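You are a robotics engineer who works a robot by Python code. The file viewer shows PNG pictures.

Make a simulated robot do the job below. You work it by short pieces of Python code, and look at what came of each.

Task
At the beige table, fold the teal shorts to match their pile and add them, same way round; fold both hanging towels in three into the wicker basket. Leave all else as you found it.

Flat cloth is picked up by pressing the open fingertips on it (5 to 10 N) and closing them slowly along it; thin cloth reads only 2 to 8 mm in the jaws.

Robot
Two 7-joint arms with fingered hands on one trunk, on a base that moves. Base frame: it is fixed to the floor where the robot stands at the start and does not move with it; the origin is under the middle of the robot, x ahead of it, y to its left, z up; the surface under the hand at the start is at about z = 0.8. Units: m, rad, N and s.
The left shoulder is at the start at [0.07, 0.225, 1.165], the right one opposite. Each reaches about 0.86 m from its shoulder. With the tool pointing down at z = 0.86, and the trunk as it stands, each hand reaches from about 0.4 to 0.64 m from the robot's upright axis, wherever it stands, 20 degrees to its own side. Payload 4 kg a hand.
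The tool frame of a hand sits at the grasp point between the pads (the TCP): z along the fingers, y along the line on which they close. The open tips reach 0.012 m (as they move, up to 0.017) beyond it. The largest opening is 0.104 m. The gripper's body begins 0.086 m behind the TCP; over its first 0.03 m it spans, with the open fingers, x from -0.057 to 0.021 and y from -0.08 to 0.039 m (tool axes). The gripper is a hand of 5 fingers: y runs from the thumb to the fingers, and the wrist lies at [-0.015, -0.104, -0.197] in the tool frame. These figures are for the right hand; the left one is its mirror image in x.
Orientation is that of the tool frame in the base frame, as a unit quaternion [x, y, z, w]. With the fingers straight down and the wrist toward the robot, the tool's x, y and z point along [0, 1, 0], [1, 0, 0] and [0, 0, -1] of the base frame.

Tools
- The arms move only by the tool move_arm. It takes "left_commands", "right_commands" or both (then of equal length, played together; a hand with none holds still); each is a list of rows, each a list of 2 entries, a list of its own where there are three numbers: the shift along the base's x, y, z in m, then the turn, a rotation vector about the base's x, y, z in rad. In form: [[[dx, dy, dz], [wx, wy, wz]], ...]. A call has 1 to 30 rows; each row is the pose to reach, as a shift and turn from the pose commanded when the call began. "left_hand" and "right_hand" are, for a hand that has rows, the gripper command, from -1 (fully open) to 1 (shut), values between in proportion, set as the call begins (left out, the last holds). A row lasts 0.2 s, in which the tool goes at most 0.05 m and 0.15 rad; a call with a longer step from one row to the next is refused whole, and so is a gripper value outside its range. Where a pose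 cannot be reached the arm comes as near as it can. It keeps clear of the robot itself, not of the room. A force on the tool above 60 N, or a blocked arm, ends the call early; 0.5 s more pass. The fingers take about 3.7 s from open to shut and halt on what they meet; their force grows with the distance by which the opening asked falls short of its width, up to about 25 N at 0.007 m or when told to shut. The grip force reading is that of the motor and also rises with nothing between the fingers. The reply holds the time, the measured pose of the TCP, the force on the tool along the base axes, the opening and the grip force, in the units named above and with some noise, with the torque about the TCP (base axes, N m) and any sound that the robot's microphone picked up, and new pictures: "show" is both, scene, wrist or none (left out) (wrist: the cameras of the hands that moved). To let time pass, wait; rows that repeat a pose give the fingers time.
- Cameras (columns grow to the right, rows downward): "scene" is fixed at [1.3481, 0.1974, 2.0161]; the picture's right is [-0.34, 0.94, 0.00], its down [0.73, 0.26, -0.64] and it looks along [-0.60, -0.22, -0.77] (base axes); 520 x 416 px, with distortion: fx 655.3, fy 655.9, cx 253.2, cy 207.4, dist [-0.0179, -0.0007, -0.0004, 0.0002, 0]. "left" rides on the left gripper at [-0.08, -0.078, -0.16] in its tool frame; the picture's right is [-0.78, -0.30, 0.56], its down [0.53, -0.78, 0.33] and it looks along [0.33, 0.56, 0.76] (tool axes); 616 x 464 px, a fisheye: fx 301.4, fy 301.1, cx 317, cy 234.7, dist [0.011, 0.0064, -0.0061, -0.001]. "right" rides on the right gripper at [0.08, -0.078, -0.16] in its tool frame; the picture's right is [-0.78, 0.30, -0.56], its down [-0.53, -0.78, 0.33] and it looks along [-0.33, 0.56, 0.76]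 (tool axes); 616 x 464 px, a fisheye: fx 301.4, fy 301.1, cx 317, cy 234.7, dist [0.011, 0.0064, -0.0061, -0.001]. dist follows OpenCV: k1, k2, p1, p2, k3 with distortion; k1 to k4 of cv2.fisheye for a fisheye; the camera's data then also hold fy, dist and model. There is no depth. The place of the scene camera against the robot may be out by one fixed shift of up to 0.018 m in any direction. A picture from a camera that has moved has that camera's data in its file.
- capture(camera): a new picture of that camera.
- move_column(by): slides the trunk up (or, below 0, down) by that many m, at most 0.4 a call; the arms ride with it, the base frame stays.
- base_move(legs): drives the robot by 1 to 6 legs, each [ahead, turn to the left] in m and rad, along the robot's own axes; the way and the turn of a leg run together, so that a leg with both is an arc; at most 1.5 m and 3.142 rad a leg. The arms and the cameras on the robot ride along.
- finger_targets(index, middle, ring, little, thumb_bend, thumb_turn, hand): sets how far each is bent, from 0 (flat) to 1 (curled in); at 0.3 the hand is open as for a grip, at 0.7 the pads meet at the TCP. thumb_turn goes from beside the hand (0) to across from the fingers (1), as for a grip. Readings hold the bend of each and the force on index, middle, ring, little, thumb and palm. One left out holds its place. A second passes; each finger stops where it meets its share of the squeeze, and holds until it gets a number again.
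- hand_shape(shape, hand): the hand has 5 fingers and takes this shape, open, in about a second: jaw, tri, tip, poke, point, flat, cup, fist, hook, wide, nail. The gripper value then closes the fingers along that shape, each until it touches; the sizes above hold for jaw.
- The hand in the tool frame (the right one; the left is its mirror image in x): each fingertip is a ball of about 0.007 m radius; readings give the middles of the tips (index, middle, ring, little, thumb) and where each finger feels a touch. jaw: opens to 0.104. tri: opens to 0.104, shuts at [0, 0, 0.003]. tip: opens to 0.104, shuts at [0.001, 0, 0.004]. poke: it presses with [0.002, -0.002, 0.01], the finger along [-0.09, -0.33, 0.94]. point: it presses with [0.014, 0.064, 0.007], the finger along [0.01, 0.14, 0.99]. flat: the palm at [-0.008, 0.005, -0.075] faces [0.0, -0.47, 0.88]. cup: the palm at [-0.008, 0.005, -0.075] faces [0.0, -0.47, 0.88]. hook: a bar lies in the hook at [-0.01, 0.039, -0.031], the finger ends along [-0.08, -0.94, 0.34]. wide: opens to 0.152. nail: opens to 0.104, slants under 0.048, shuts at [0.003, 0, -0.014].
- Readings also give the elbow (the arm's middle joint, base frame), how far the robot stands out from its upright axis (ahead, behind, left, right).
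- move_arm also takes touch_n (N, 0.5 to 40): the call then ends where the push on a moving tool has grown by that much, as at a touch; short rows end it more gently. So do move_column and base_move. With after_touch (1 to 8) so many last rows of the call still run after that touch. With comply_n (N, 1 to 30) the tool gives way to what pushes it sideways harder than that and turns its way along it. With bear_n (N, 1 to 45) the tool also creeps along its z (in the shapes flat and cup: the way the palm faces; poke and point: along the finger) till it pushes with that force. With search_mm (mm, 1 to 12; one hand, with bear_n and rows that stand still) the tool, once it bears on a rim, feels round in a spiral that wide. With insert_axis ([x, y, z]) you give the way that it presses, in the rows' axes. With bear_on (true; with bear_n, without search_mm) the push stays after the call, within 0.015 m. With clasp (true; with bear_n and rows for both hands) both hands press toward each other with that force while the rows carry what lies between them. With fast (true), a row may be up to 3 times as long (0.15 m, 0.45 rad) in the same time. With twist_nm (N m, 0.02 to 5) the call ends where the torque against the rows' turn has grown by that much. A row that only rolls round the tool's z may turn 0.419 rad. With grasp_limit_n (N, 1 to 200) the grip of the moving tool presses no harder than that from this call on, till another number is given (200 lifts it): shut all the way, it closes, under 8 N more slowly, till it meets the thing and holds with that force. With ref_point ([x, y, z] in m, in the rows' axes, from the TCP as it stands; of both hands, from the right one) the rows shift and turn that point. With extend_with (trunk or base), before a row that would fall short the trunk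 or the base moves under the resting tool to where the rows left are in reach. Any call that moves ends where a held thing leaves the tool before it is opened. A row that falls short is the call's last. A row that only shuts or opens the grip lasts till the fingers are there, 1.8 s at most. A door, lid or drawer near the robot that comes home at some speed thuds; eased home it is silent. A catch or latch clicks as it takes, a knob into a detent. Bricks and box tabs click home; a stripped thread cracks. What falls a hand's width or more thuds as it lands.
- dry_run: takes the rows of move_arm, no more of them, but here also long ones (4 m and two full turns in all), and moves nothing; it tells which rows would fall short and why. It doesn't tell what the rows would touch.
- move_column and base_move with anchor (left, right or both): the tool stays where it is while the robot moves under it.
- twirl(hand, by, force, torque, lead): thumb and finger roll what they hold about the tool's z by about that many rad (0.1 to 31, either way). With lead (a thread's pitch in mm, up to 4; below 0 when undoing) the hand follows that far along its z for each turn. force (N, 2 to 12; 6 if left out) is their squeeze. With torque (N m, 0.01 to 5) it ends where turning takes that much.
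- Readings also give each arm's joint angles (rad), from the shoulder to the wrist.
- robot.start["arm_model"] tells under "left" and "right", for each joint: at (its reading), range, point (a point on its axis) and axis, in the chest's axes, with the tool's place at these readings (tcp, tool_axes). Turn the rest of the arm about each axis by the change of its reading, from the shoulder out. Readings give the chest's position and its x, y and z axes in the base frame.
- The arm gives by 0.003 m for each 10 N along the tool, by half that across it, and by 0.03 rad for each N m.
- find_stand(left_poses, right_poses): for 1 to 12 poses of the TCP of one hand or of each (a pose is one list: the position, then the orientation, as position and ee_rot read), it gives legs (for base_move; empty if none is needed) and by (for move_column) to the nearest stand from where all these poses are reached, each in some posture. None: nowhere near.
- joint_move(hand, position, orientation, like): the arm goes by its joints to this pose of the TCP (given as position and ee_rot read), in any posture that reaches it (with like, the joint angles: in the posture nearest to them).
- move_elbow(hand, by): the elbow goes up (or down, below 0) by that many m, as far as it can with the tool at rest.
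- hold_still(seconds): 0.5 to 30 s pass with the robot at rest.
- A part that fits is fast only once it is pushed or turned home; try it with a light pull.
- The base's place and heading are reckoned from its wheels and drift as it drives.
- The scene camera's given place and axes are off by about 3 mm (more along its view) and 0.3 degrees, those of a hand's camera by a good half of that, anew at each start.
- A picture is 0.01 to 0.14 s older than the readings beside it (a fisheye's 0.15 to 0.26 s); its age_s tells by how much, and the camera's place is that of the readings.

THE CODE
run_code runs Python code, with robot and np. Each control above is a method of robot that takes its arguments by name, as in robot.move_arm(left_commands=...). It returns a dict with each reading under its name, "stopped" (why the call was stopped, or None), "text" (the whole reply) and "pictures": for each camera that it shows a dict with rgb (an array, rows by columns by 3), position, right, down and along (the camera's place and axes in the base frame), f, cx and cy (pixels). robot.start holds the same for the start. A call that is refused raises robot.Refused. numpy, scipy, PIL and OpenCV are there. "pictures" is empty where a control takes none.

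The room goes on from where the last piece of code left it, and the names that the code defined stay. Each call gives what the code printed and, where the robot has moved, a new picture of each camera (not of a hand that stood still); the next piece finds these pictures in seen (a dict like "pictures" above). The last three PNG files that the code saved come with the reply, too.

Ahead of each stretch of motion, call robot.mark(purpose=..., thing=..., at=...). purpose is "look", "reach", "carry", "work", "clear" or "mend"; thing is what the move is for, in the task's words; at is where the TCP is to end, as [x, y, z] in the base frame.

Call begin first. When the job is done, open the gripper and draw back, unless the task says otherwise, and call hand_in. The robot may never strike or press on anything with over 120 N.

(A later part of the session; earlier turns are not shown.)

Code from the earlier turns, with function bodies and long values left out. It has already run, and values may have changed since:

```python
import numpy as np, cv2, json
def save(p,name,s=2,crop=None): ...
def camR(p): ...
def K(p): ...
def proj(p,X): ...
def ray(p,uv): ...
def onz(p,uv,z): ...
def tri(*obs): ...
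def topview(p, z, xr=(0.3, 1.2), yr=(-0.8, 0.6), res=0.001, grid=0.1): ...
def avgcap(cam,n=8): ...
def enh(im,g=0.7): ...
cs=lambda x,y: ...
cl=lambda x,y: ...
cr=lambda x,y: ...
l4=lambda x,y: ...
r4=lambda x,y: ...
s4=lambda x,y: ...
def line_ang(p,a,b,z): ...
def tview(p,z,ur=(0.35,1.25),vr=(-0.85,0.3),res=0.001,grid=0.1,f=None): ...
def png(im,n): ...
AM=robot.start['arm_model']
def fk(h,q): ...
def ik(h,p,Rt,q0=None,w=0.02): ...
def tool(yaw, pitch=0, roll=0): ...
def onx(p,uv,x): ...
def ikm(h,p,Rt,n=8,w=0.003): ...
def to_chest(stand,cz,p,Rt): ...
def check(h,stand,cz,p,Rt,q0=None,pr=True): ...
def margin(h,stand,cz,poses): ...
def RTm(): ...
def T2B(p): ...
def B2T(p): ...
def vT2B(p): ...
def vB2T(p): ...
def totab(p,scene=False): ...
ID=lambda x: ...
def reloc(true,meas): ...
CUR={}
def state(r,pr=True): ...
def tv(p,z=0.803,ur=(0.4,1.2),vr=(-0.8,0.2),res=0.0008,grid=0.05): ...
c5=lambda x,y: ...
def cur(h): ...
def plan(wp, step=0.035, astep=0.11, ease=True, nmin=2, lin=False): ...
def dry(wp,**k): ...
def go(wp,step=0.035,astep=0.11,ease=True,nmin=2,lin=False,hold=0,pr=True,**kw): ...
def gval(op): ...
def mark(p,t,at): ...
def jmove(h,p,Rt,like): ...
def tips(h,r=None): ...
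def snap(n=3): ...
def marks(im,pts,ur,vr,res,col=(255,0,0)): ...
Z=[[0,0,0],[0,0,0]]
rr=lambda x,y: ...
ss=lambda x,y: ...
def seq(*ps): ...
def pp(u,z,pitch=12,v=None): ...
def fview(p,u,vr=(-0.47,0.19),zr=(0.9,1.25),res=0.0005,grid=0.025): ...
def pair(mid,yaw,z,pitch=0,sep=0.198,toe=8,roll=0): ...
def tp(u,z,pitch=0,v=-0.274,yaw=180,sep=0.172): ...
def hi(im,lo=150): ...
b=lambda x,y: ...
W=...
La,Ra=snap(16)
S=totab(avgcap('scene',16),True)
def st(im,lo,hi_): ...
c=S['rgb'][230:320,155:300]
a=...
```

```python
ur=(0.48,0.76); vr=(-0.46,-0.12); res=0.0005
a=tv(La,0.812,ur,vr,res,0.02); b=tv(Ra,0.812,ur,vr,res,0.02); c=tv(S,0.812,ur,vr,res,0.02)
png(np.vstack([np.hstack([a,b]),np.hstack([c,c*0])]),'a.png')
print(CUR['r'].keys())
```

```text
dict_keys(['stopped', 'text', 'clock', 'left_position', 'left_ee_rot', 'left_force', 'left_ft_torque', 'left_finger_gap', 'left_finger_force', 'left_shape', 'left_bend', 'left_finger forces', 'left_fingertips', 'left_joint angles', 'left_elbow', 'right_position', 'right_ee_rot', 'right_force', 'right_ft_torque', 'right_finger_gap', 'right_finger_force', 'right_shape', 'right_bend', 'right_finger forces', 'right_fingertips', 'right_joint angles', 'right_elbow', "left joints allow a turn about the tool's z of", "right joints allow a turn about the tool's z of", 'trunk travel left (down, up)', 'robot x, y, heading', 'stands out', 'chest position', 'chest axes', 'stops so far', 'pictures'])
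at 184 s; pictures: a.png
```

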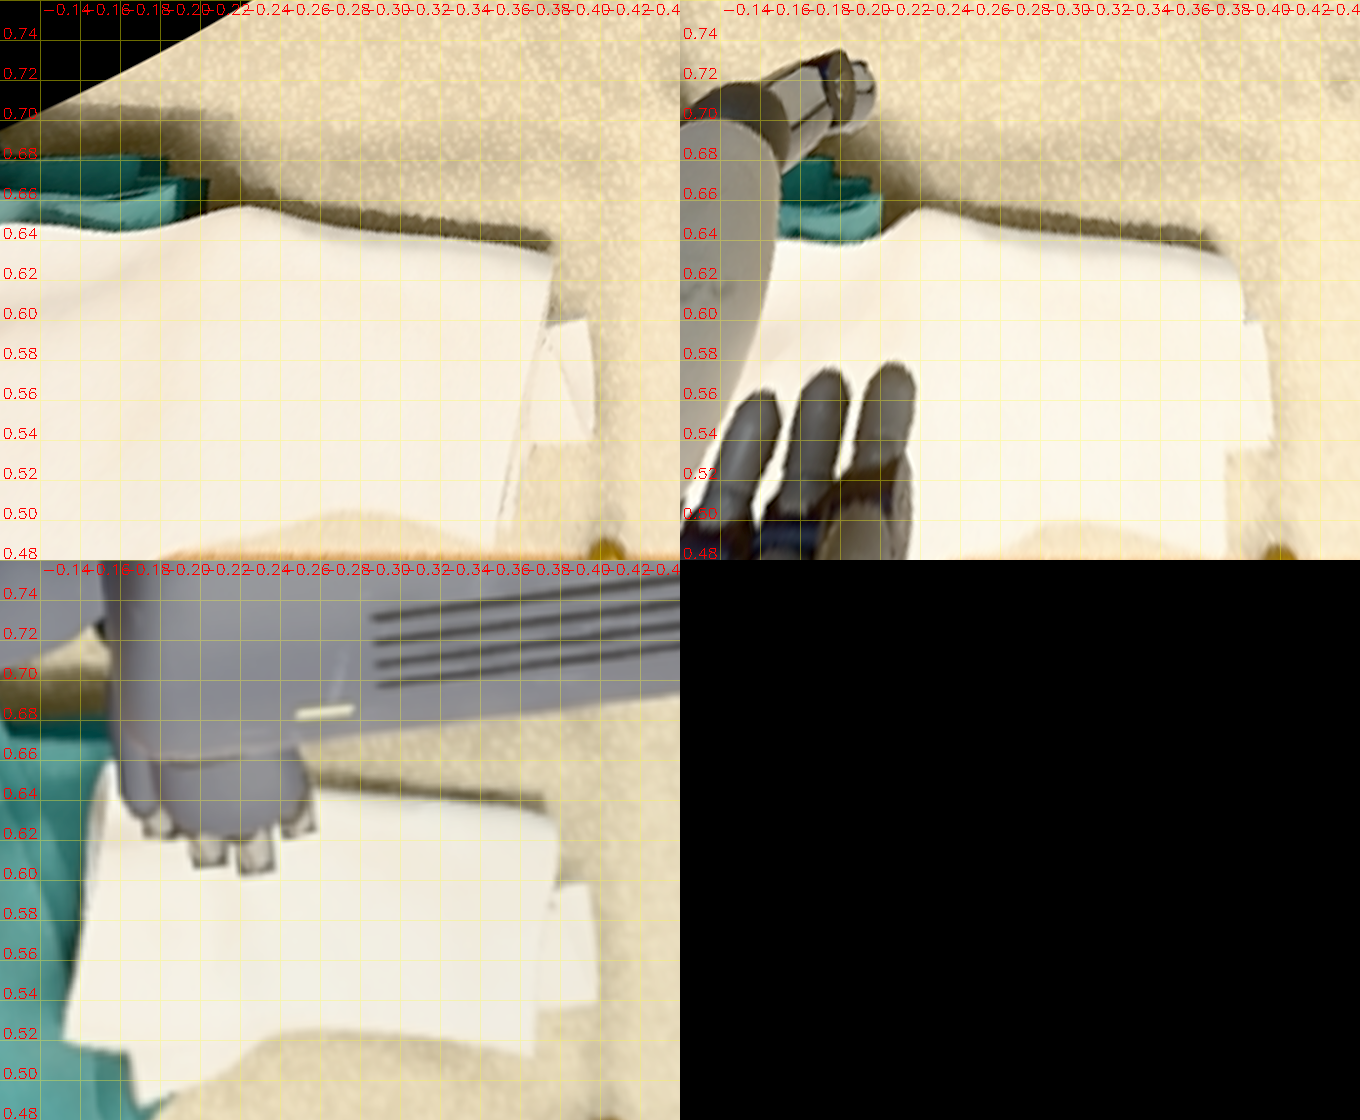

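```python
Rl=tool(171,0,-3)
pL=np.array([0.635,-0.369,0.832])
W={'left':[(np.array([0.648,-0.385,0.872]),tool(171,5,-4)),(pL,Rl)]}
dry(W)
mark('mend','white towel',pL-[0,0,0.015])
r=go(W,step=0.025,left_hand=gval(0.033))
print(tips('left').round(3))
```

```text
5 rows: every row is in reach
base [  1.214  -0.25  171.393] chest z 1.251 stopped None t 185.8
  left [ 0.635 -0.368  0.832] F [-1.   0.5  1. ] gap 0.0354 gf 0.0 ff [0.0, 0.1, 0.0, 0.0, 0.1, 0.1] q [ 1.33  0.82 -1.97  1.76  0.52 -0.81  1.52] elb [ 0.85 -0.65  1.19]
  right [ 0.761 -0.24   0.93 ] F [-1.  -1.1 -0.4] gap 0.0496 gf 0.1 ff [0.0, 0.0, 0.0, 0.0, 0.0, 0.1] q [ 1.47  0.26 -2.1   2.11  0.13 -1.32  2.02] elb [0.87 0.1  1.21]
[[ 0.613 -0.358  0.828]
 [ 0.61  -0.375  0.827]
 [ 0.607 -0.392  0.831]
 [ 0.601 -0.407  0.842]
 [ 0.658 -0.372  0.831]]
at 186 s; pictures: scene, left
```

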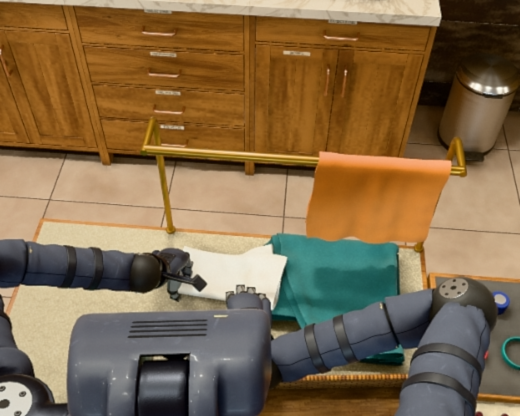

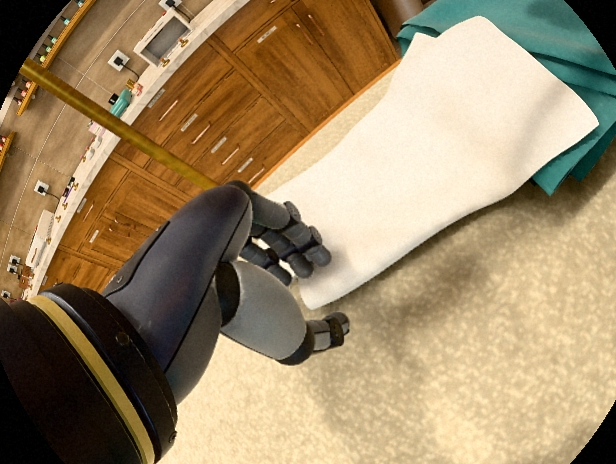

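```python
r=go({'left':[(np.array([0.635,-0.369,0.819]),Rl)]},step=0.006,hold=4,bear_n=6)
r=robot.move_arm(left_commands=[Z]*8,bear_n=6,left_hand=1,grasp_limit_n=15); state(r)
print(tips('left').round(3))
La,Ra=snap(4); save(La,'l.png',3,(200,150,480,400)); save(Ra,'r.png',3,(100,60,380,310))
```

```text
base [  1.214  -0.25  171.393] chest z 1.251 stopped None t 187.6
  left [ 0.634 -0.369  0.82 ] F [-0.6 -0.3  5.5] gap 0.0333 gf 0.1 ff [0.1, 0.0, 0.1, 0.0, 0.1, 0.0] q [ 1.3   0.8  -1.96  1.73  0.48 -0.8   1.55] elb [ 0.85 -0.65  1.18]
  right [ 0.761 -0.24   0.93 ] F [-1.1 -1.1 -0.4] gap 0.0496 gf 0.0 ff [0.1, 0.0, 0.0, 0.1, 0.0, 0.1] q [ 1.47  0.26 -2.1   2.11  0.13 -1.32  2.02] elb [0.87 0.1  1.21]
base [  1.214  -0.25  171.393] chest z 1.251 stopped None t 191.2
  left [ 0.635 -0.368  0.819] F [0.2 1.1 6.1] gap 0.0 gf 14.8 ff [0.0, 0.0, 0.0, 0.0, 0.0, 0.1] q [ 1.3   0.8  -1.96  1.72  0.48 -0.8   1.54] elb [ 0.85 -0.65  1.18]
  right [ 0.761 -0.24   0.93 ] F [-1.2 -1.  -0.3] gap 0.0496 gf 0.1 ff [0.0, 0.0, 0.0, 0.0, 0.0, 0.1] q [ 1.47  0.26 -2.1   2.11  0.13 -1.32  2.02] elb [0.87 0.1  1.21]
[[ 0.64  -0.36   0.817]
 [ 0.631 -0.379  0.815]
 [ 0.631 -0.397  0.817]
 [ 0.627 -0.411  0.828]
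 [ 0.637 -0.371  0.816]]
at 191 s; pictures: scene, left, l.png, r.png
```

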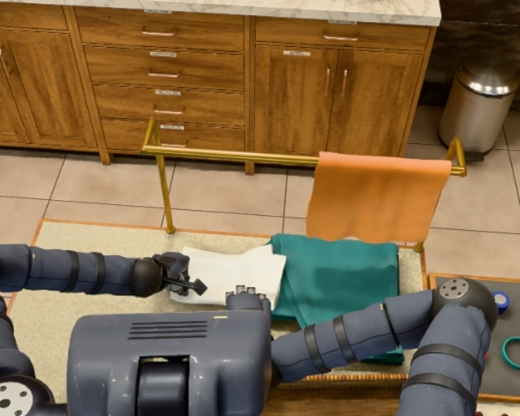

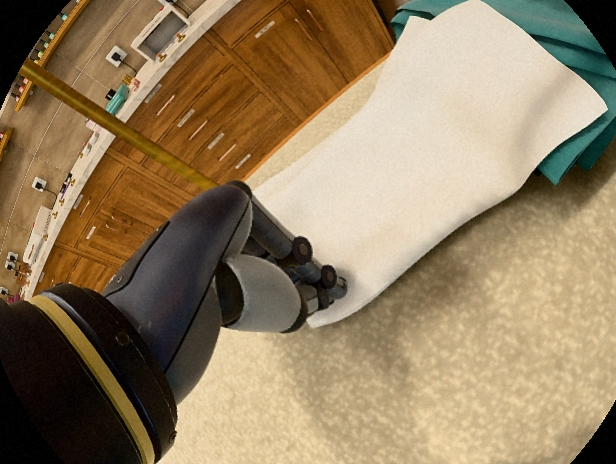

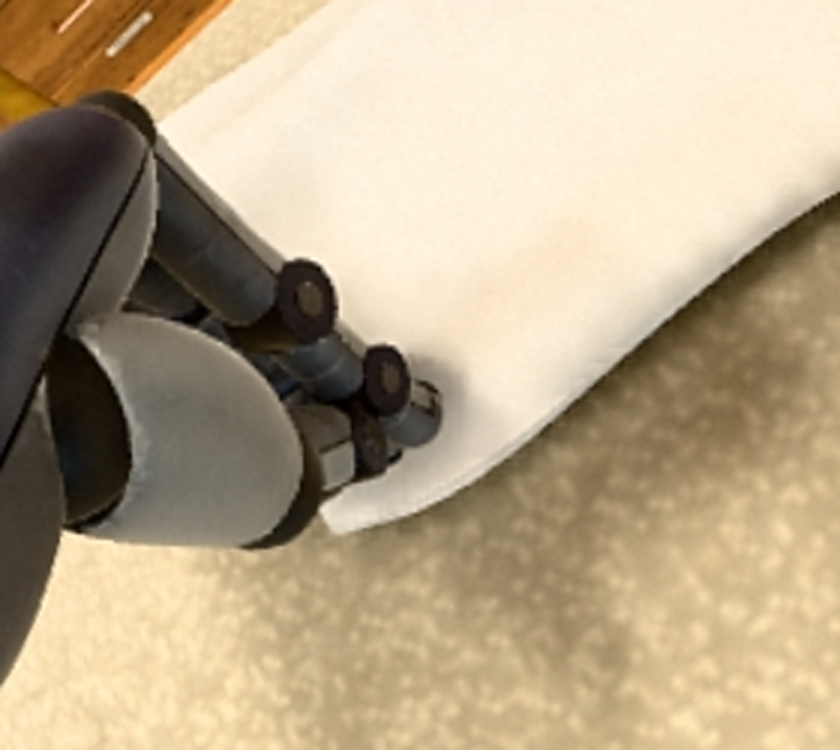

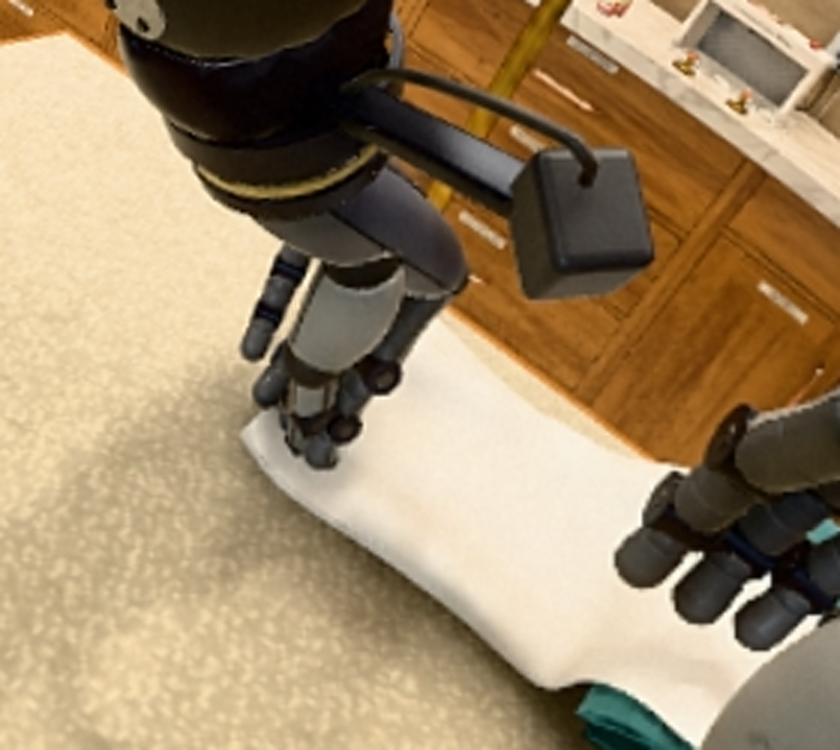

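```python
p1=np.array([0.683,-0.478,0.819])
mark('mend','white towel',p1)
r=go({'left':[(p1,tool(174,0,-3))]},step=0.012,bear_n=5)
La,Ra=snap(4); S=totab(avgcap('scene',4),True)
save(La,'l.png',2); save(Ra,'r.png',2); save(S,'s.png',4,(110,200,340,340))
```

```text
base [  1.214  -0.25  171.393] chest z 1.251 stopped None t 194.1
  left [ 0.682 -0.478  0.818] F [-3.3  3.9  4.9] gap 0.0 gf 14.5 ff [0.1, 0.1, 0.1, 0.1, 0.0, 0.0] q [ 1.23  1.13 -1.95  1.9   0.35 -0.72  1.54] elb [ 0.92 -0.73  1.19]
  right [ 0.761 -0.239  0.93 ] F [-1.1 -0.9 -0.2] gap 0.0496 gf 0.1 ff [0.0, 0.0, 0.0, 0.0, 0.0, 0.0] q [ 1.47  0.26 -2.1   2.11  0.13 -1.32  2.02] elb [0.87 0.1  1.21]
at 194 s; pictures: scene, left, l.png, r.png, s.png
```

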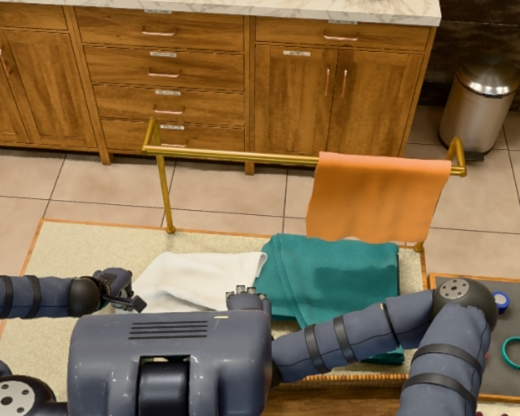

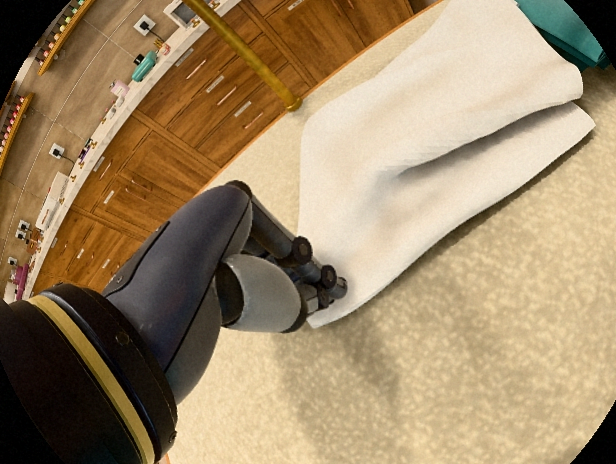

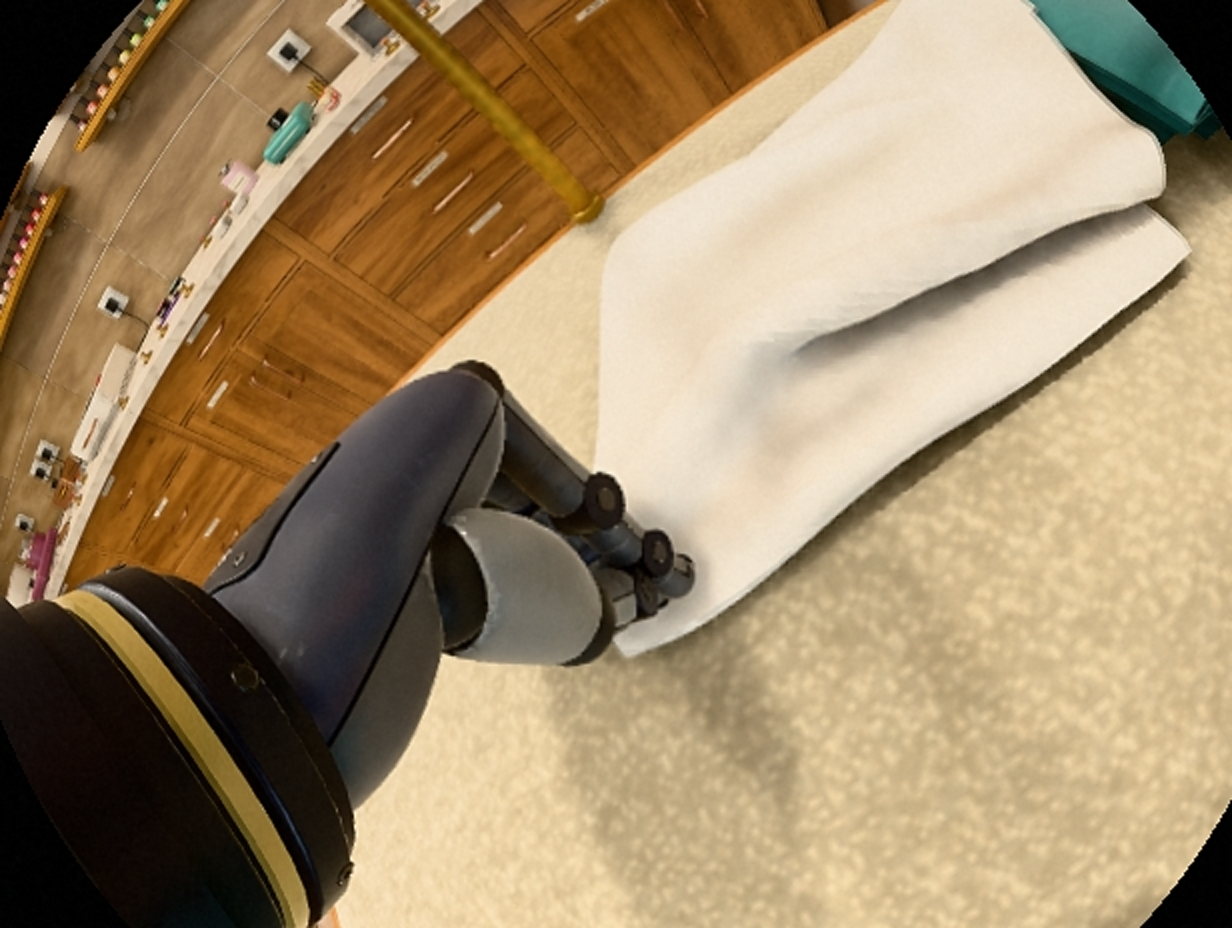

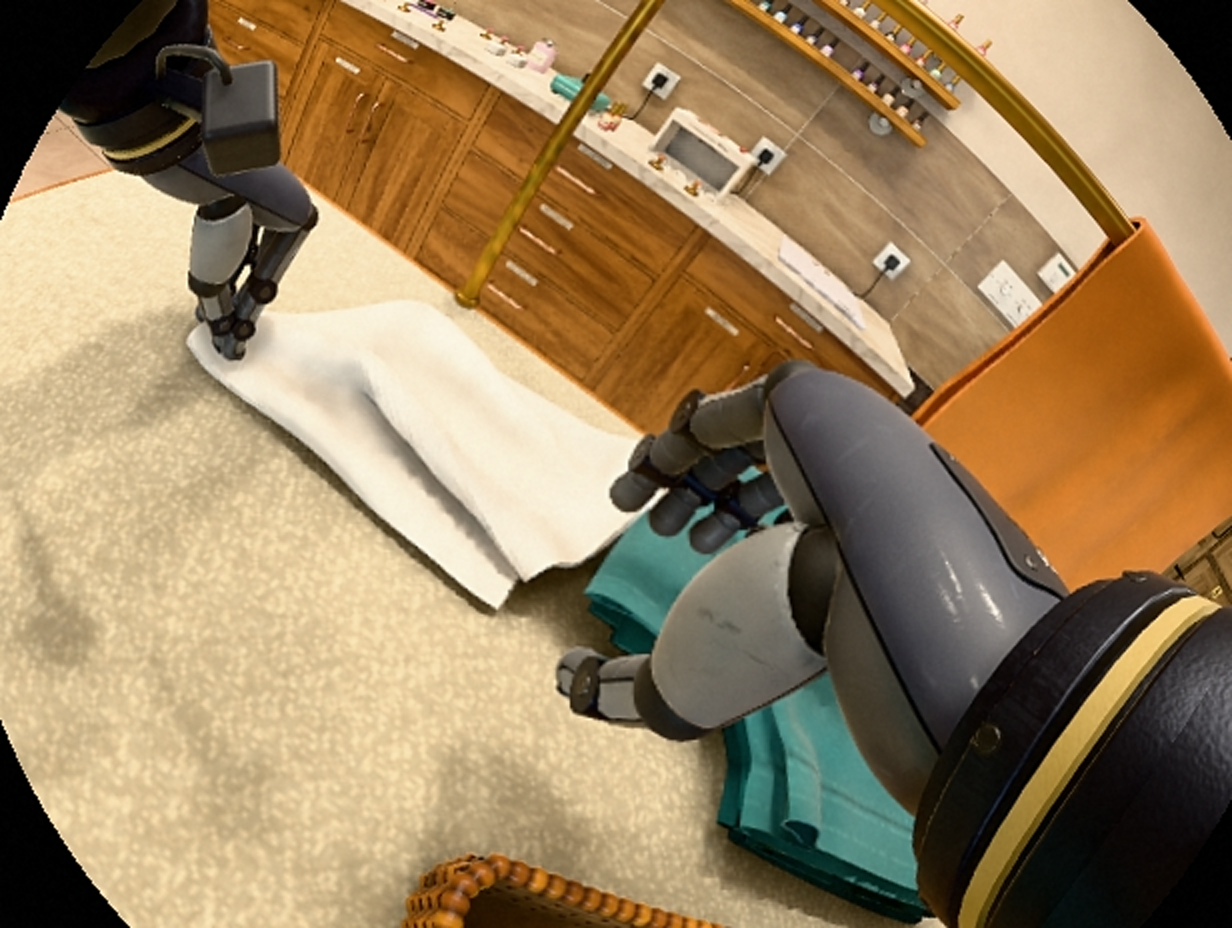

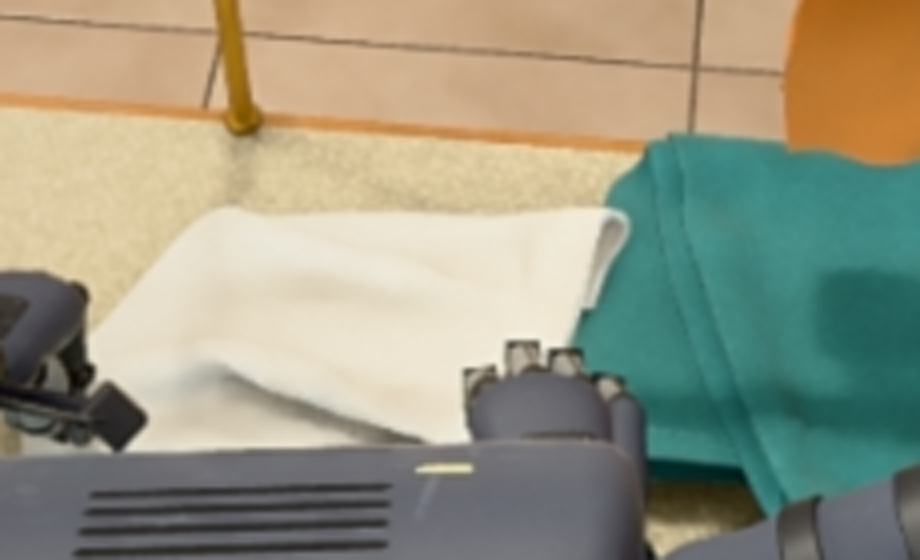

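```python
La,Ra=snap(12); S=totab(avgcap('scene',8),True)
def cz(p,c,s): return cv2.resize(p['rgb'][c[1]:c[3],c[0]:c[2]],None,fx=s,fy=s,interpolation=cv2.INTER_CUBIC)
png(np.vstack([np.hstack([cz(La,(520,60,610,150),8),cz(La,(290,260,380,350),8)]),np.hstack([cz(Ra,(215,230,305,320),8),cz(Ra,(80,130,170,220),8)])]),'a.png')
ur=(0.48,0.78); vr=(-0.54,-0.16); res=0.0006
png(np.hstack([tv(La,0.807,ur,vr,res,0.04),tv(Ra,0.807,ur,vr,res,0.04)]),'b.png')
print(tri((La,(595,125)),(Ra,(249,304.5))), tri((La,(313,328)),(Ra,(94,171))))
```

```text
(array([ 0.704, -0.257,  0.805]), array([0.001, 0.001])) (array([ 0.694, -0.502,  0.805]), array([0., 0.]))
at 194 s; pictures: a.png, b.png
```

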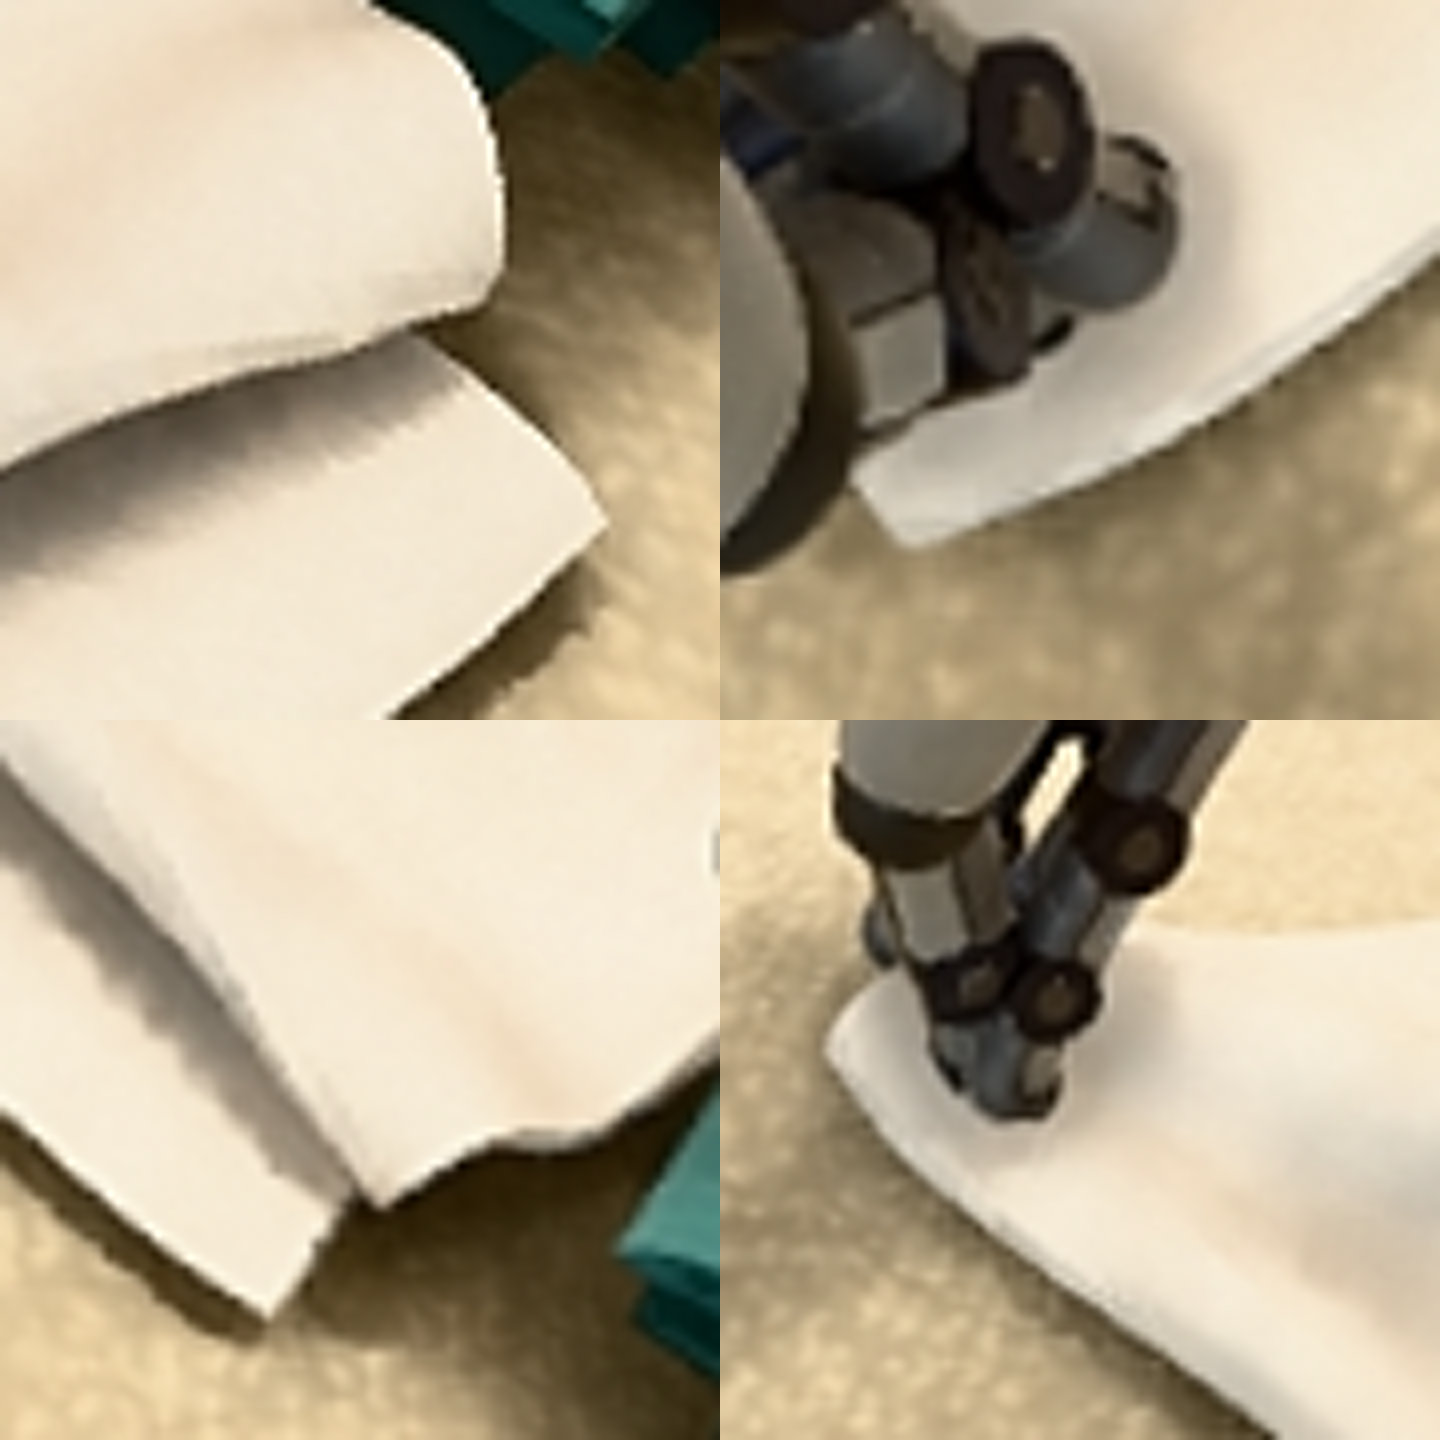

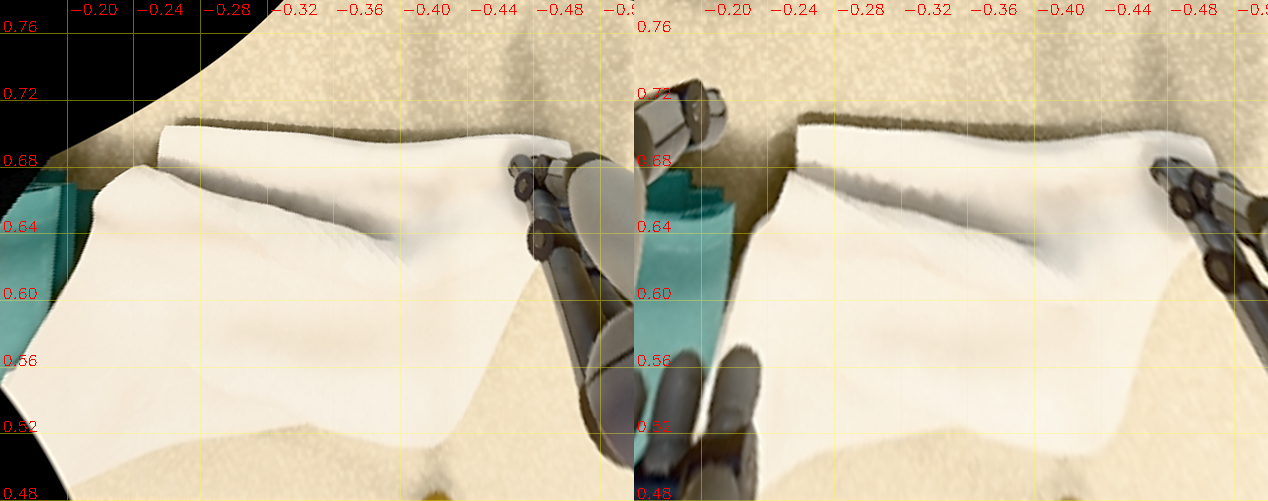

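```python
r=CUR['r']; print(r['trunk travel left (down, up)'], r['stands out'])
for h in('left','right'): print(h,np.round(AM[h]['range'],2).tolist())
def pathcheck(stand,cz,poses,pr=True):
    worst={}
    for h in('left','right'):
        q=np.array(CUR['r'][h+'_joint angles'])
        for P_ in poses:
            if h in P_: q,e,er=check(h,stand,cz,P_[h][0],P_[h][1],q,pr)
BY=185.5
def bk(a,z,pitch=0,sep=0.19,toe=5,roll=3,dv=0):
    # a: offset from the basket's centre toward the robot
    c=np.array([0.92,-0.051])+a*np.array([np.cos(np.radians(5.5)),np.sin(np.radians(5.5))])+dv*np.array([-np.sin(np.radians(5.5)),np.cos(np.radians(5.5))])
    return pair(c,BY,z,pitch,sep,toe,roll)
poses=[pair((0.77,-0.40),180,0.817,0,0.19,5,3),pair((0.80,-0.39),180,1.17,20,0.19,5,3),bk(0.075,1.14,20),bk(-0.075,0.97,10),bk(0.05,0.835,18)]
for stand in[(1.41,-0.28,171.4),(1.41,-0.26,180)]:
    for czz in(1.25,1.17):
        print(stand,czz); pathcheck(stand,czz,poses)
```

```text
[-0.746, 0.194] [0.54, 0.27, 0.59, 0.37]
left [[-1.15, 2.97], [-0.4, 2.57], [-2.57, 2.57], [0.03, 2.51], [-2.86, 2.86], [-2.01, 2.01], [-3.0, 3.0]]
right [[-1.15, 2.97], [-0.4, 2.57], [-2.57, 2.57], [0.03, 2.51], [-2.86, 2.86], [-2.01, 2.01], [-3.0, 3.0]]
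(1.41, -0.28, 171.4) 1.25
left [ 0.77 -0.5   0.82] err 0.000 0.00 q [ 1.33  0.89 -1.97  1.49  0.68 -0.57  1.32] marg 0.59 j3 elbow [0.28 0.47 1.19]
left [ 0.8  -0.48  1.17] err 0.000 0.00 q [ 1.86  1.24 -1.67  2.1   0.91 -1.07  1.12] marg 0.41 j4 elbow [0.19 0.53 1.28]
left [ 1.   -0.14  1.14] err 0.000 0.00 q [ 1.86 -0.03 -1.63  2.08  0.97 -1.95  2.16] marg 0.06 j6 elbow [0.39 0.2  1.34]
left [ 0.85 -0.15  0.97] err 0.000 0.00 q [ 1.58  0.14 -1.91  1.68  0.71 -1.39  1.94] marg 0.54 j2 elbow [0.4  0.25 1.25]
left [ 0.98 -0.14  0.84] err 0.000 0.00 q [ 1.26 -0.08 -2.16  1.71  0.35 -1.67  2.32] marg 0.32 j2 elbow [0.38 0.18 1.14]
right [ 0.77 -0.31  0.82] err 0.000 0.00 q [ 1.23 -0.12 -1.86  0.85  0.83 -0.77  1.2 ] marg 0.28 j2 elbow [ 0.37 -0.17  1.14]
right [ 0.8  -0.3   1.17] err 0.000 0.00 q [ 1.77  0.18 -1.59  1.64  0.81 -1.24  1.4 ] marg 0.58 j2 elbow [ 0.39 -0.26  1.31]
right [0.99 0.05 1.14] err 0.000 0.00 q [ 1.75  1.55 -1.6   2.36  1.16 -0.8   0.7 ] marg 0.15 j4 elbow [ 0.1  -0.55  1.25]
right [0.84 0.04 0.97] err 0.000 0.00 q [ 1.43  0.99 -1.71  1.75  0.95 -0.61  0.75] marg 0.77 j4 elbow [ 0.26 -0.49  1.22]
right [0.96 0.05 0.84] err 0.000 0.00 q [ 0.59  1.19 -1.29  1.93 -0.09 -0.41  1.37] marg 0.59 j4 elbow [ 0.15 -0.52  1.14]
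(1.41, -0.28, 171.4) 1.17
left [ 0.77 -0.5   0.82] err 0.000 0.00 q [ 1.46  0.99 -1.91  1.65  0.85 -0.72  1.15] marg 0.66 j3 elbow [0.26 0.49 1.14]
left [ 0.8  -0.48  1.17] err 0.000 0.00 q [ 2.    1.18 -1.59  2.01  1.12 -1.19  0.98] marg 0.50 j4 elbow [0.2  0.52 1.23]
left [ 1.   -0.14  1.14] err 0.000 0.00 q [ 2.14  0.02 -1.57  2.01  1.22 -1.82  2.09] marg 0.18 j6 elbow [0.35 0.21 1.35]
left [ 0.85 -0.15  0.97] err 0.000 0.00 q [ 1.8   0.15 -1.9   1.73  0.92 -1.39  1.9 ] marg 0.55 j2 elbow [0.39 0.25 1.24]
left [ 0.98 -0.14  0.84] err 0.000 0.00 q [ 1.51 -0.1  -2.12  1.88  0.57 -1.7   2.38] marg 0.30 j2 elbow [0.4  0.17 1.14]
right [ 0.77 -0.31  0.82] err 0.000 0.00 q [ 1.37 -0.04 -1.79  1.06  0.89 -0.92  1.2 ] marg 0.36 j2 elbow [ 0.39 -0.19  1.1 ]
right [ 0.8  -0.3   1.17] err 0.000 0.00 q [ 1.89  0.16 -1.51  1.55  0.97 -1.28  1.28] marg 0.56 j2 elbow [ 0.38 -0.26  1.28]
right [0.99 0.05 1.14] err 0.000 0.00 q [ 1.9   1.48 -1.46  2.29  1.42 -0.99  0.61] marg 0.22 j4 elbow [ 0.12 -0.55  1.19]
right [0.84 0.04 0.97] err 0.000 0.00 q [ 1.57  1.03 -1.64  1.8   1.14 -0.76  0.64] marg 0.72 j4 elbow [ 0.26 -0.5   1.17]
right [0.96 0.05 0.84] err 0.000 0.00 q [ 0.96  1.32 -1.53  2.11  0.17 -0.48  1.27] marg 0.40 j4 elbow [ 0.15 -0.54  1.11]
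(1.41, -0.26, 180) 1.25
left [ 0.77 -0.5   0.82] err 0.000 0.00 q [ 1.35  0.69 -1.98  1.34  0.83 -0.52  1.15] marg 0.59 j3 elbow [0.33 0.42 1.18]
left [ 0.8  -0.48  1.17] err 0.000 0.00 q [ 1.88  1.04 -1.73  1.98  0.95 -0.96  1.1 ] marg 0.54 j4 elbow [0.25 0.5  1.3 ]
left [ 1.   -0.14  1.14] err 0.000 0.00 q [ 1.93 -0.1  -1.65  2.05  0.98 -1.81  2.13] marg 0.20 j6 elbow [0.38 0.17 1.36]
left [ 0.85 -0.15  0.97] err 0.000 0.00 q [ 1.62 -0.   -1.95  1.59  0.75 -1.29  1.9 ] marg 0.40 j2 elbow [0.4  0.21 1.26]
left [ 0.98 -0.14  0.84] err 0.000 0.00 q [ 1.3  -0.19 -2.21  1.67  0.36 -1.58  2.3 ] marg 0.21 j2 elbow [0.38 0.15 1.15]
right [ 0.77 -0.31  0.82] err 0.000 0.00 q [ 1.28  0.05 -1.92  1.04  0.78 -0.82  1.41] marg 0.45 j2 elbow [ 0.38 -0.22  1.15]
right [ 0.8  -0.3   1.17] err 0.000 0.00 q [ 1.84  0.31 -1.67  1.74  0.83 -1.29  1.52] marg 0.71 j2 elbow [ 0.38 -0.31  1.33]
right [0.99 0.05 1.14] err 0.003 0.02 q [ 1.77  1.77 -1.57  2.46  1.19 -0.85  0.68] marg 0.05 j4 elbow [ 0.02 -0.55  1.24]
right [0.84 0.04 0.97] err 0.000 0.00 q [ 1.4   1.21 -1.7   1.89  0.83 -0.64  0.89] marg 0.62 j4 elbow [ 0.2  -0.53  1.23]
right [0.96 0.05 0.84] err 0.000 0.00 q [ 0.79  1.35 -1.65  2.03 -0.48 -0.54  1.88] marg 0.48 j4 elbow [ 0.13 -0.54  1.18]
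(1.41, -0.26, 180) 1.17
left [ 0.77 -0.5   0.82] err 0.000 0.00 q [ 1.45  0.79 -1.88  1.5   0.96 -0.68  1.01] marg 0.68 j3 elbow [0.31 0.45 1.13]
left [ 0.8  -0.48  1.17] err 0.000 0.00 q [ 1.98  1.   -1.61  1.89  1.15 -1.09  0.95] marg 0.62 j4 elbow [0.25 0.49 1.25]
left [ 1.   -0.14  1.14] err 0.000 0.00 q [ 2.17 -0.05 -1.57  1.98  1.2  -1.71  2.04] marg 0.29 j6 elbow [0.34 0.19 1.36]
left [ 0.85 -0.15  0.97] err 0.000 0.00 q [ 1.81  0.01 -1.9   1.64  0.94 -1.3   1.84] marg 0.42 j2 elbow [0.39 0.21 1.24]
left [ 0.98 -0.14  0.84] err 0.000 0.00 q [ 1.54 -0.2  -2.14  1.84  0.56 -1.62  2.33] marg 0.20 j2 elbow [0.39 0.14 1.15]
right [ 0.77 -0.31  0.82] err 0.000 0.00 q [ 1.41  0.12 -1.84  1.22  0.86 -0.96  1.37] marg 0.52 j2 elbow [ 0.39 -0.25  1.11]
right [ 0.8  -0.3   1.17] err 0.000 0.00 q [ 1.95  0.3  -1.58  1.66  0.99 -1.33  1.38] marg 0.68 j6 elbow [ 0.37 -0.3   1.29]
right [0.99 0.05 1.14] err 0.000 0.00 q [ 2.05  1.68 -1.51  2.4   1.43 -1.1   0.64] marg 0.11 j4 elbow [ 0.05 -0.56  1.16]
right [0.84 0.04 0.97] err 0.000 0.00 q [ 1.64  1.24 -1.73  1.94  1.07 -0.77  0.76] marg 0.57 j4 elbow [ 0.2  -0.53  1.18]
right [0.96 0.05 0.84] err 0.000 0.00 q [ 1.21  1.49 -1.89  2.22 -0.13 -0.54  1.62] marg 0.29 j4 elbow [ 0.11 -0.55  1.15]
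at 194 s; pictures: none, as the robot has not moved
```

```python
print(tri((La,(581.3,97.8)),(Ra,(263.1,291.2))))
for px in[(560,104),(535,111),(510,122),(480,136),(450,150)]:
    print(px,onz(La,px,0.815).round(3),onz(La,px,0.825).round(3))
for px in[(255,282),(245,270),(230,254),(215,235)]:
    print(px,onz(Ra,px,0.815).round(3),onz(Ra,px,0.825).round(3))
Rr=tool(183,0,9)
pR=np.array([0.692,-0.303,0.819])
W={'right':[(np.array([0.712,-0.293,0.868]),tool(185,6,8)),(pR+[0,0,0.009],Rr)]}
dry(W)
Lp,LR=cur('left'); print('cams',Lp+LR@[-0.08,-0.078,-0.16],pR+Rr@[0.08,-0.078,-0.16])
print(np.array([[0.006,0.011,0.004],[-0.011,0.011,0.004],[-0.027,0.012,0],[-0.042,0.013,-0.012],[0,-0.012,0.003]])@Rr.T+pR)
```

```text
(array([ 0.686, -0.253,  0.816]), array([0.001, 0.001]))
(560, 104) [ 0.679 -0.271  0.815] [ 0.684 -0.279  0.825]
(535, 111) [ 0.671 -0.29   0.815] [ 0.676 -0.297  0.825]
(510, 122) [ 0.665 -0.31   0.815] [ 0.671 -0.317  0.825]
(480, 136) [ 0.659 -0.334  0.815] [ 0.665 -0.339  0.825]
(450, 150) [ 0.653 -0.357  0.815] [ 0.659 -0.36   0.825]
(255, 282) [ 0.68  -0.265  0.815] [ 0.689 -0.266  0.825]
(245, 270) [ 0.675 -0.282  0.815] [ 0.684 -0.282  0.825]
(230, 254) [ 0.669 -0.306  0.815] [ 0.678 -0.305  0.825]
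(215, 235) [ 0.659 -0.333  0.815] [ 0.669 -0.331  0.825]
5 rows: every row is in reach
cams [ 0.768 -0.414  0.981] [ 0.773 -0.353  0.99 ]
[[ 0.681 -0.31   0.816]
 [ 0.68  -0.293  0.813]
 [ 0.679 -0.277  0.815]
 [ 0.677 -0.26   0.824]
 [ 0.704 -0.303  0.816]]
at 194 s; pictures: scene
```

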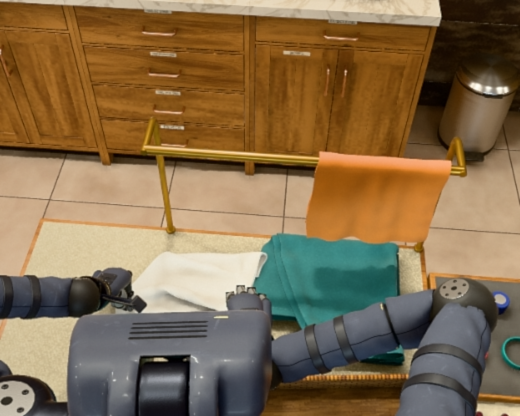

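```python
pR=np.array([0.702,-0.303,0.820])
mark('mend','white towel',pR)
r=go({'right':[(np.array([0.718,-0.293,0.868]),tool(185,6,8)),(pR+[0,0,0.007],Rr)]},step=0.025,right_hand=gval(0.008))
r=go({'right':[(pR,Rr)]},step=0.005,hold=3,bear_n=5)
print(tips('right').round(3))
La,Ra=snap(4); save(La,'l.png',3,(380,0,616,250)); save(Ra,'r.png',2)
```

```text
base [  1.214  -0.25  171.393] chest z 1.250 stopped None t 196.1
  left [ 0.682 -0.478  0.818] F [-2.9  3.2  5.2] gap 0.0 gf 15.1 ff [0.0, 0.0, 0.1, 0.1, 0.1, 0.1] q [ 1.23  1.13 -1.95  1.9   0.35 -0.72  1.53] elb [ 0.92 -0.73  1.19]
  right [ 0.702 -0.303  0.827] F [1.  0.3 0. ] gap 0.0075 gf 0.0 ff [0.0, 0.1, 0.0, 0.0, 0.0, 0.0] q [ 1.28  0.04 -1.96  1.48  0.56 -1.    1.78] elb [0.86 0.02 1.15]
base [  1.214  -0.25  171.393] chest z 1.250 stopped None t 197.4
  left [ 0.683 -0.478  0.818] F [-3.1  3.3  5. ] gap 0.0 gf 14.9 ff [0.1, 0.0, 0.0, 0.1, 0.0, 0.1] q [ 1.23  1.13 -1.95  1.9   0.35 -0.72  1.53] elb [ 0.92 -0.73  1.19]
  right [ 0.702 -0.303  0.818] F [1.  0.4 5.2] gap 0.0078 gf 0.1 ff [0.0, 0.0, 0.1, 0.1, 0.0, 0.1] q [ 1.26  0.02 -1.97  1.46  0.53 -1.    1.79] elb [0.87 0.02 1.14]
[[ 0.691 -0.31   0.815]
 [ 0.691 -0.293  0.813]
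 [ 0.69  -0.278  0.814]
 [ 0.685 -0.26   0.824]
 [ 0.714 -0.304  0.815]]
at 197 s; pictures: scene, right, l.png, r.png
```

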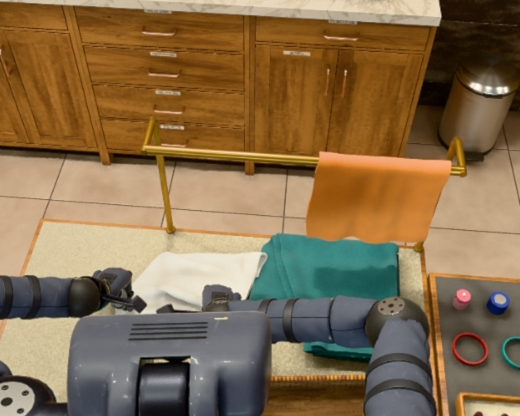

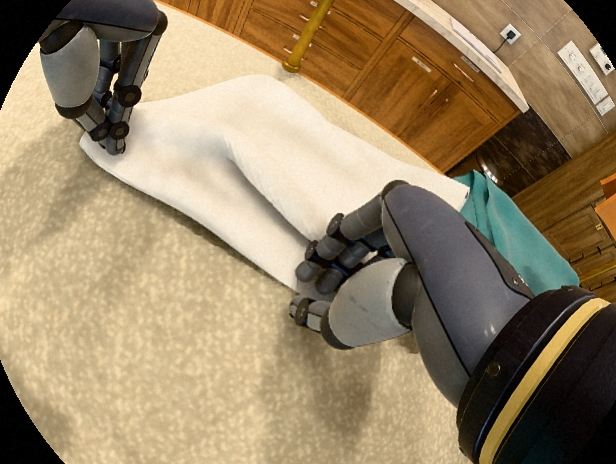

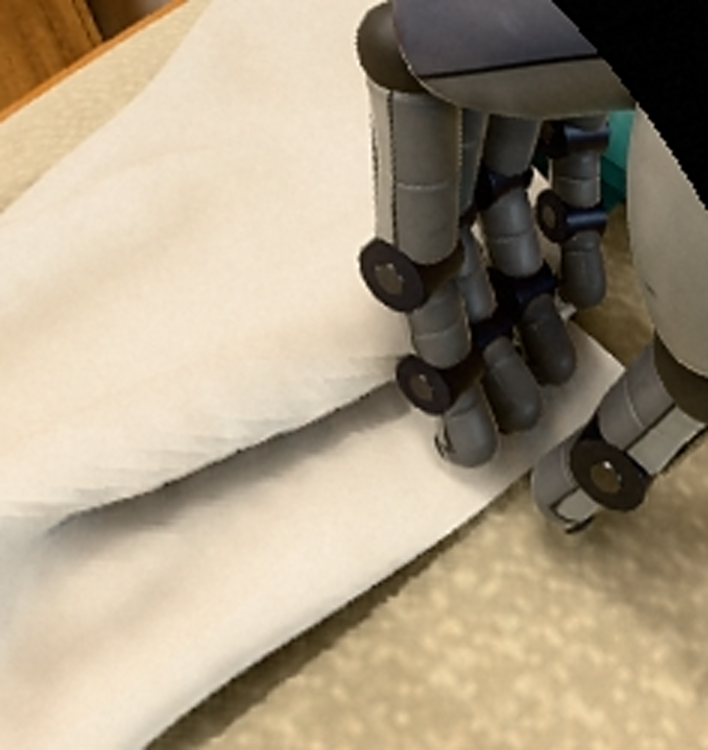

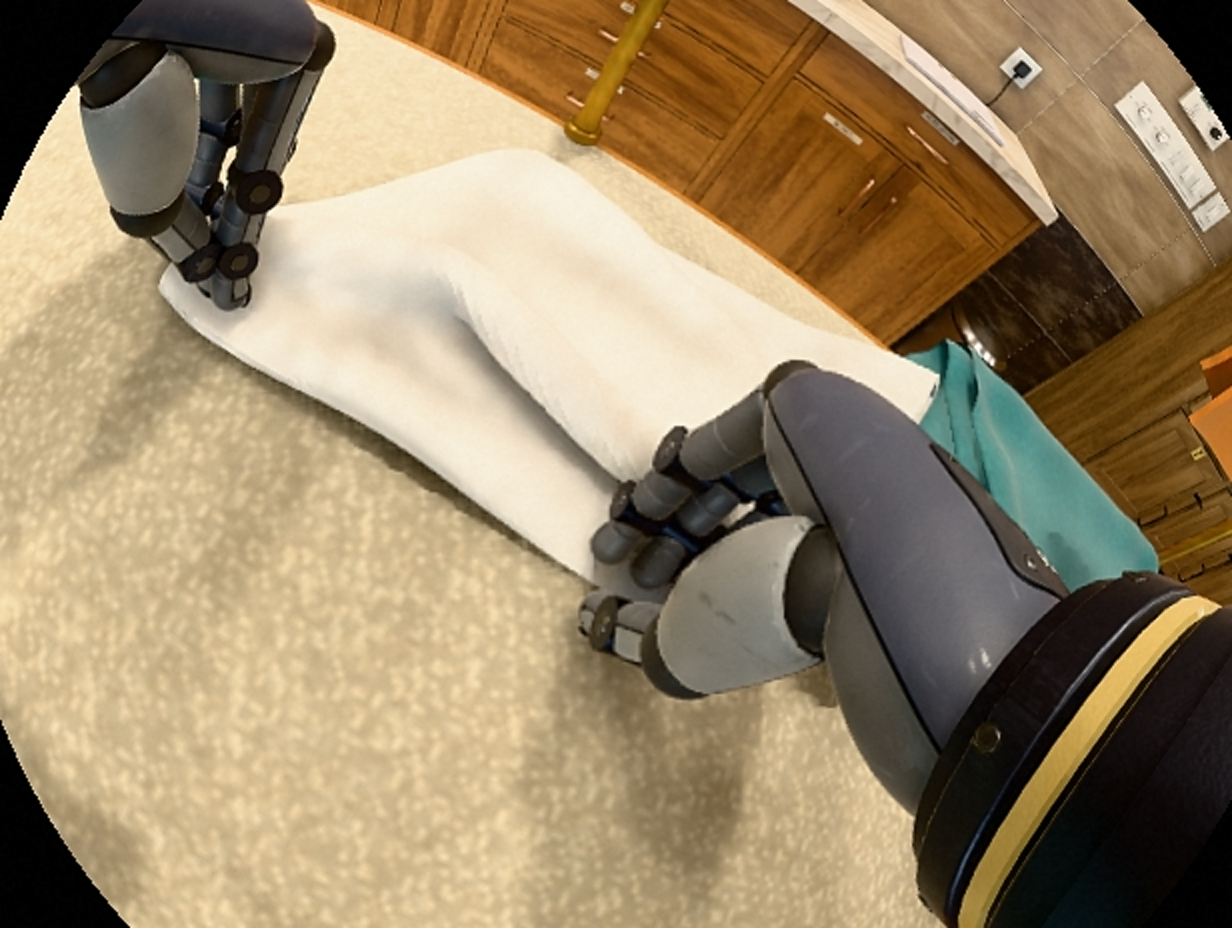

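```python
Lp,LR=cur('left'); Rp,RR=cur('right')
d=np.array([0.05,-0.012,0])
mark('mend','white towel',Rp+d+[0.25,-0.038,0])
r=go({'left':[(Lp+d+[0.004,0,0],LR)],'right':[(Rp+d,RR)]},step=0.012,bear_n=5,bear_on=True)
La,Ra=snap(2); save(La,'l.png',1.5); save(Ra,'r.png',1.5)
```

```text
base [  1.214  -0.25  171.393] chest z 1.250 stopped None t 199.1
  left [ 0.736 -0.49   0.818] F [-3.1  0.9  5.2] gap 0.0 gf 14.9 ff [0.0, 0.0, 0.0, 0.1, 0.0, 0.0] q [ 1.14  1.25 -1.93  2.05  0.21 -0.77  1.6 ] elb [ 0.96 -0.75  1.19]
  right [ 0.751 -0.315  0.818] F [-1.6  0.9  4. ] gap 0.0078 gf 0.1 ff [0.1, 0.1, 0.0, 0.0, 0.0, 0.0] q [ 1.22  0.03 -1.97  1.61  0.45 -1.14  1.87] elb [0.87 0.02 1.13]
at 199 s; pictures: scene, right, left, l.png, r.png
```

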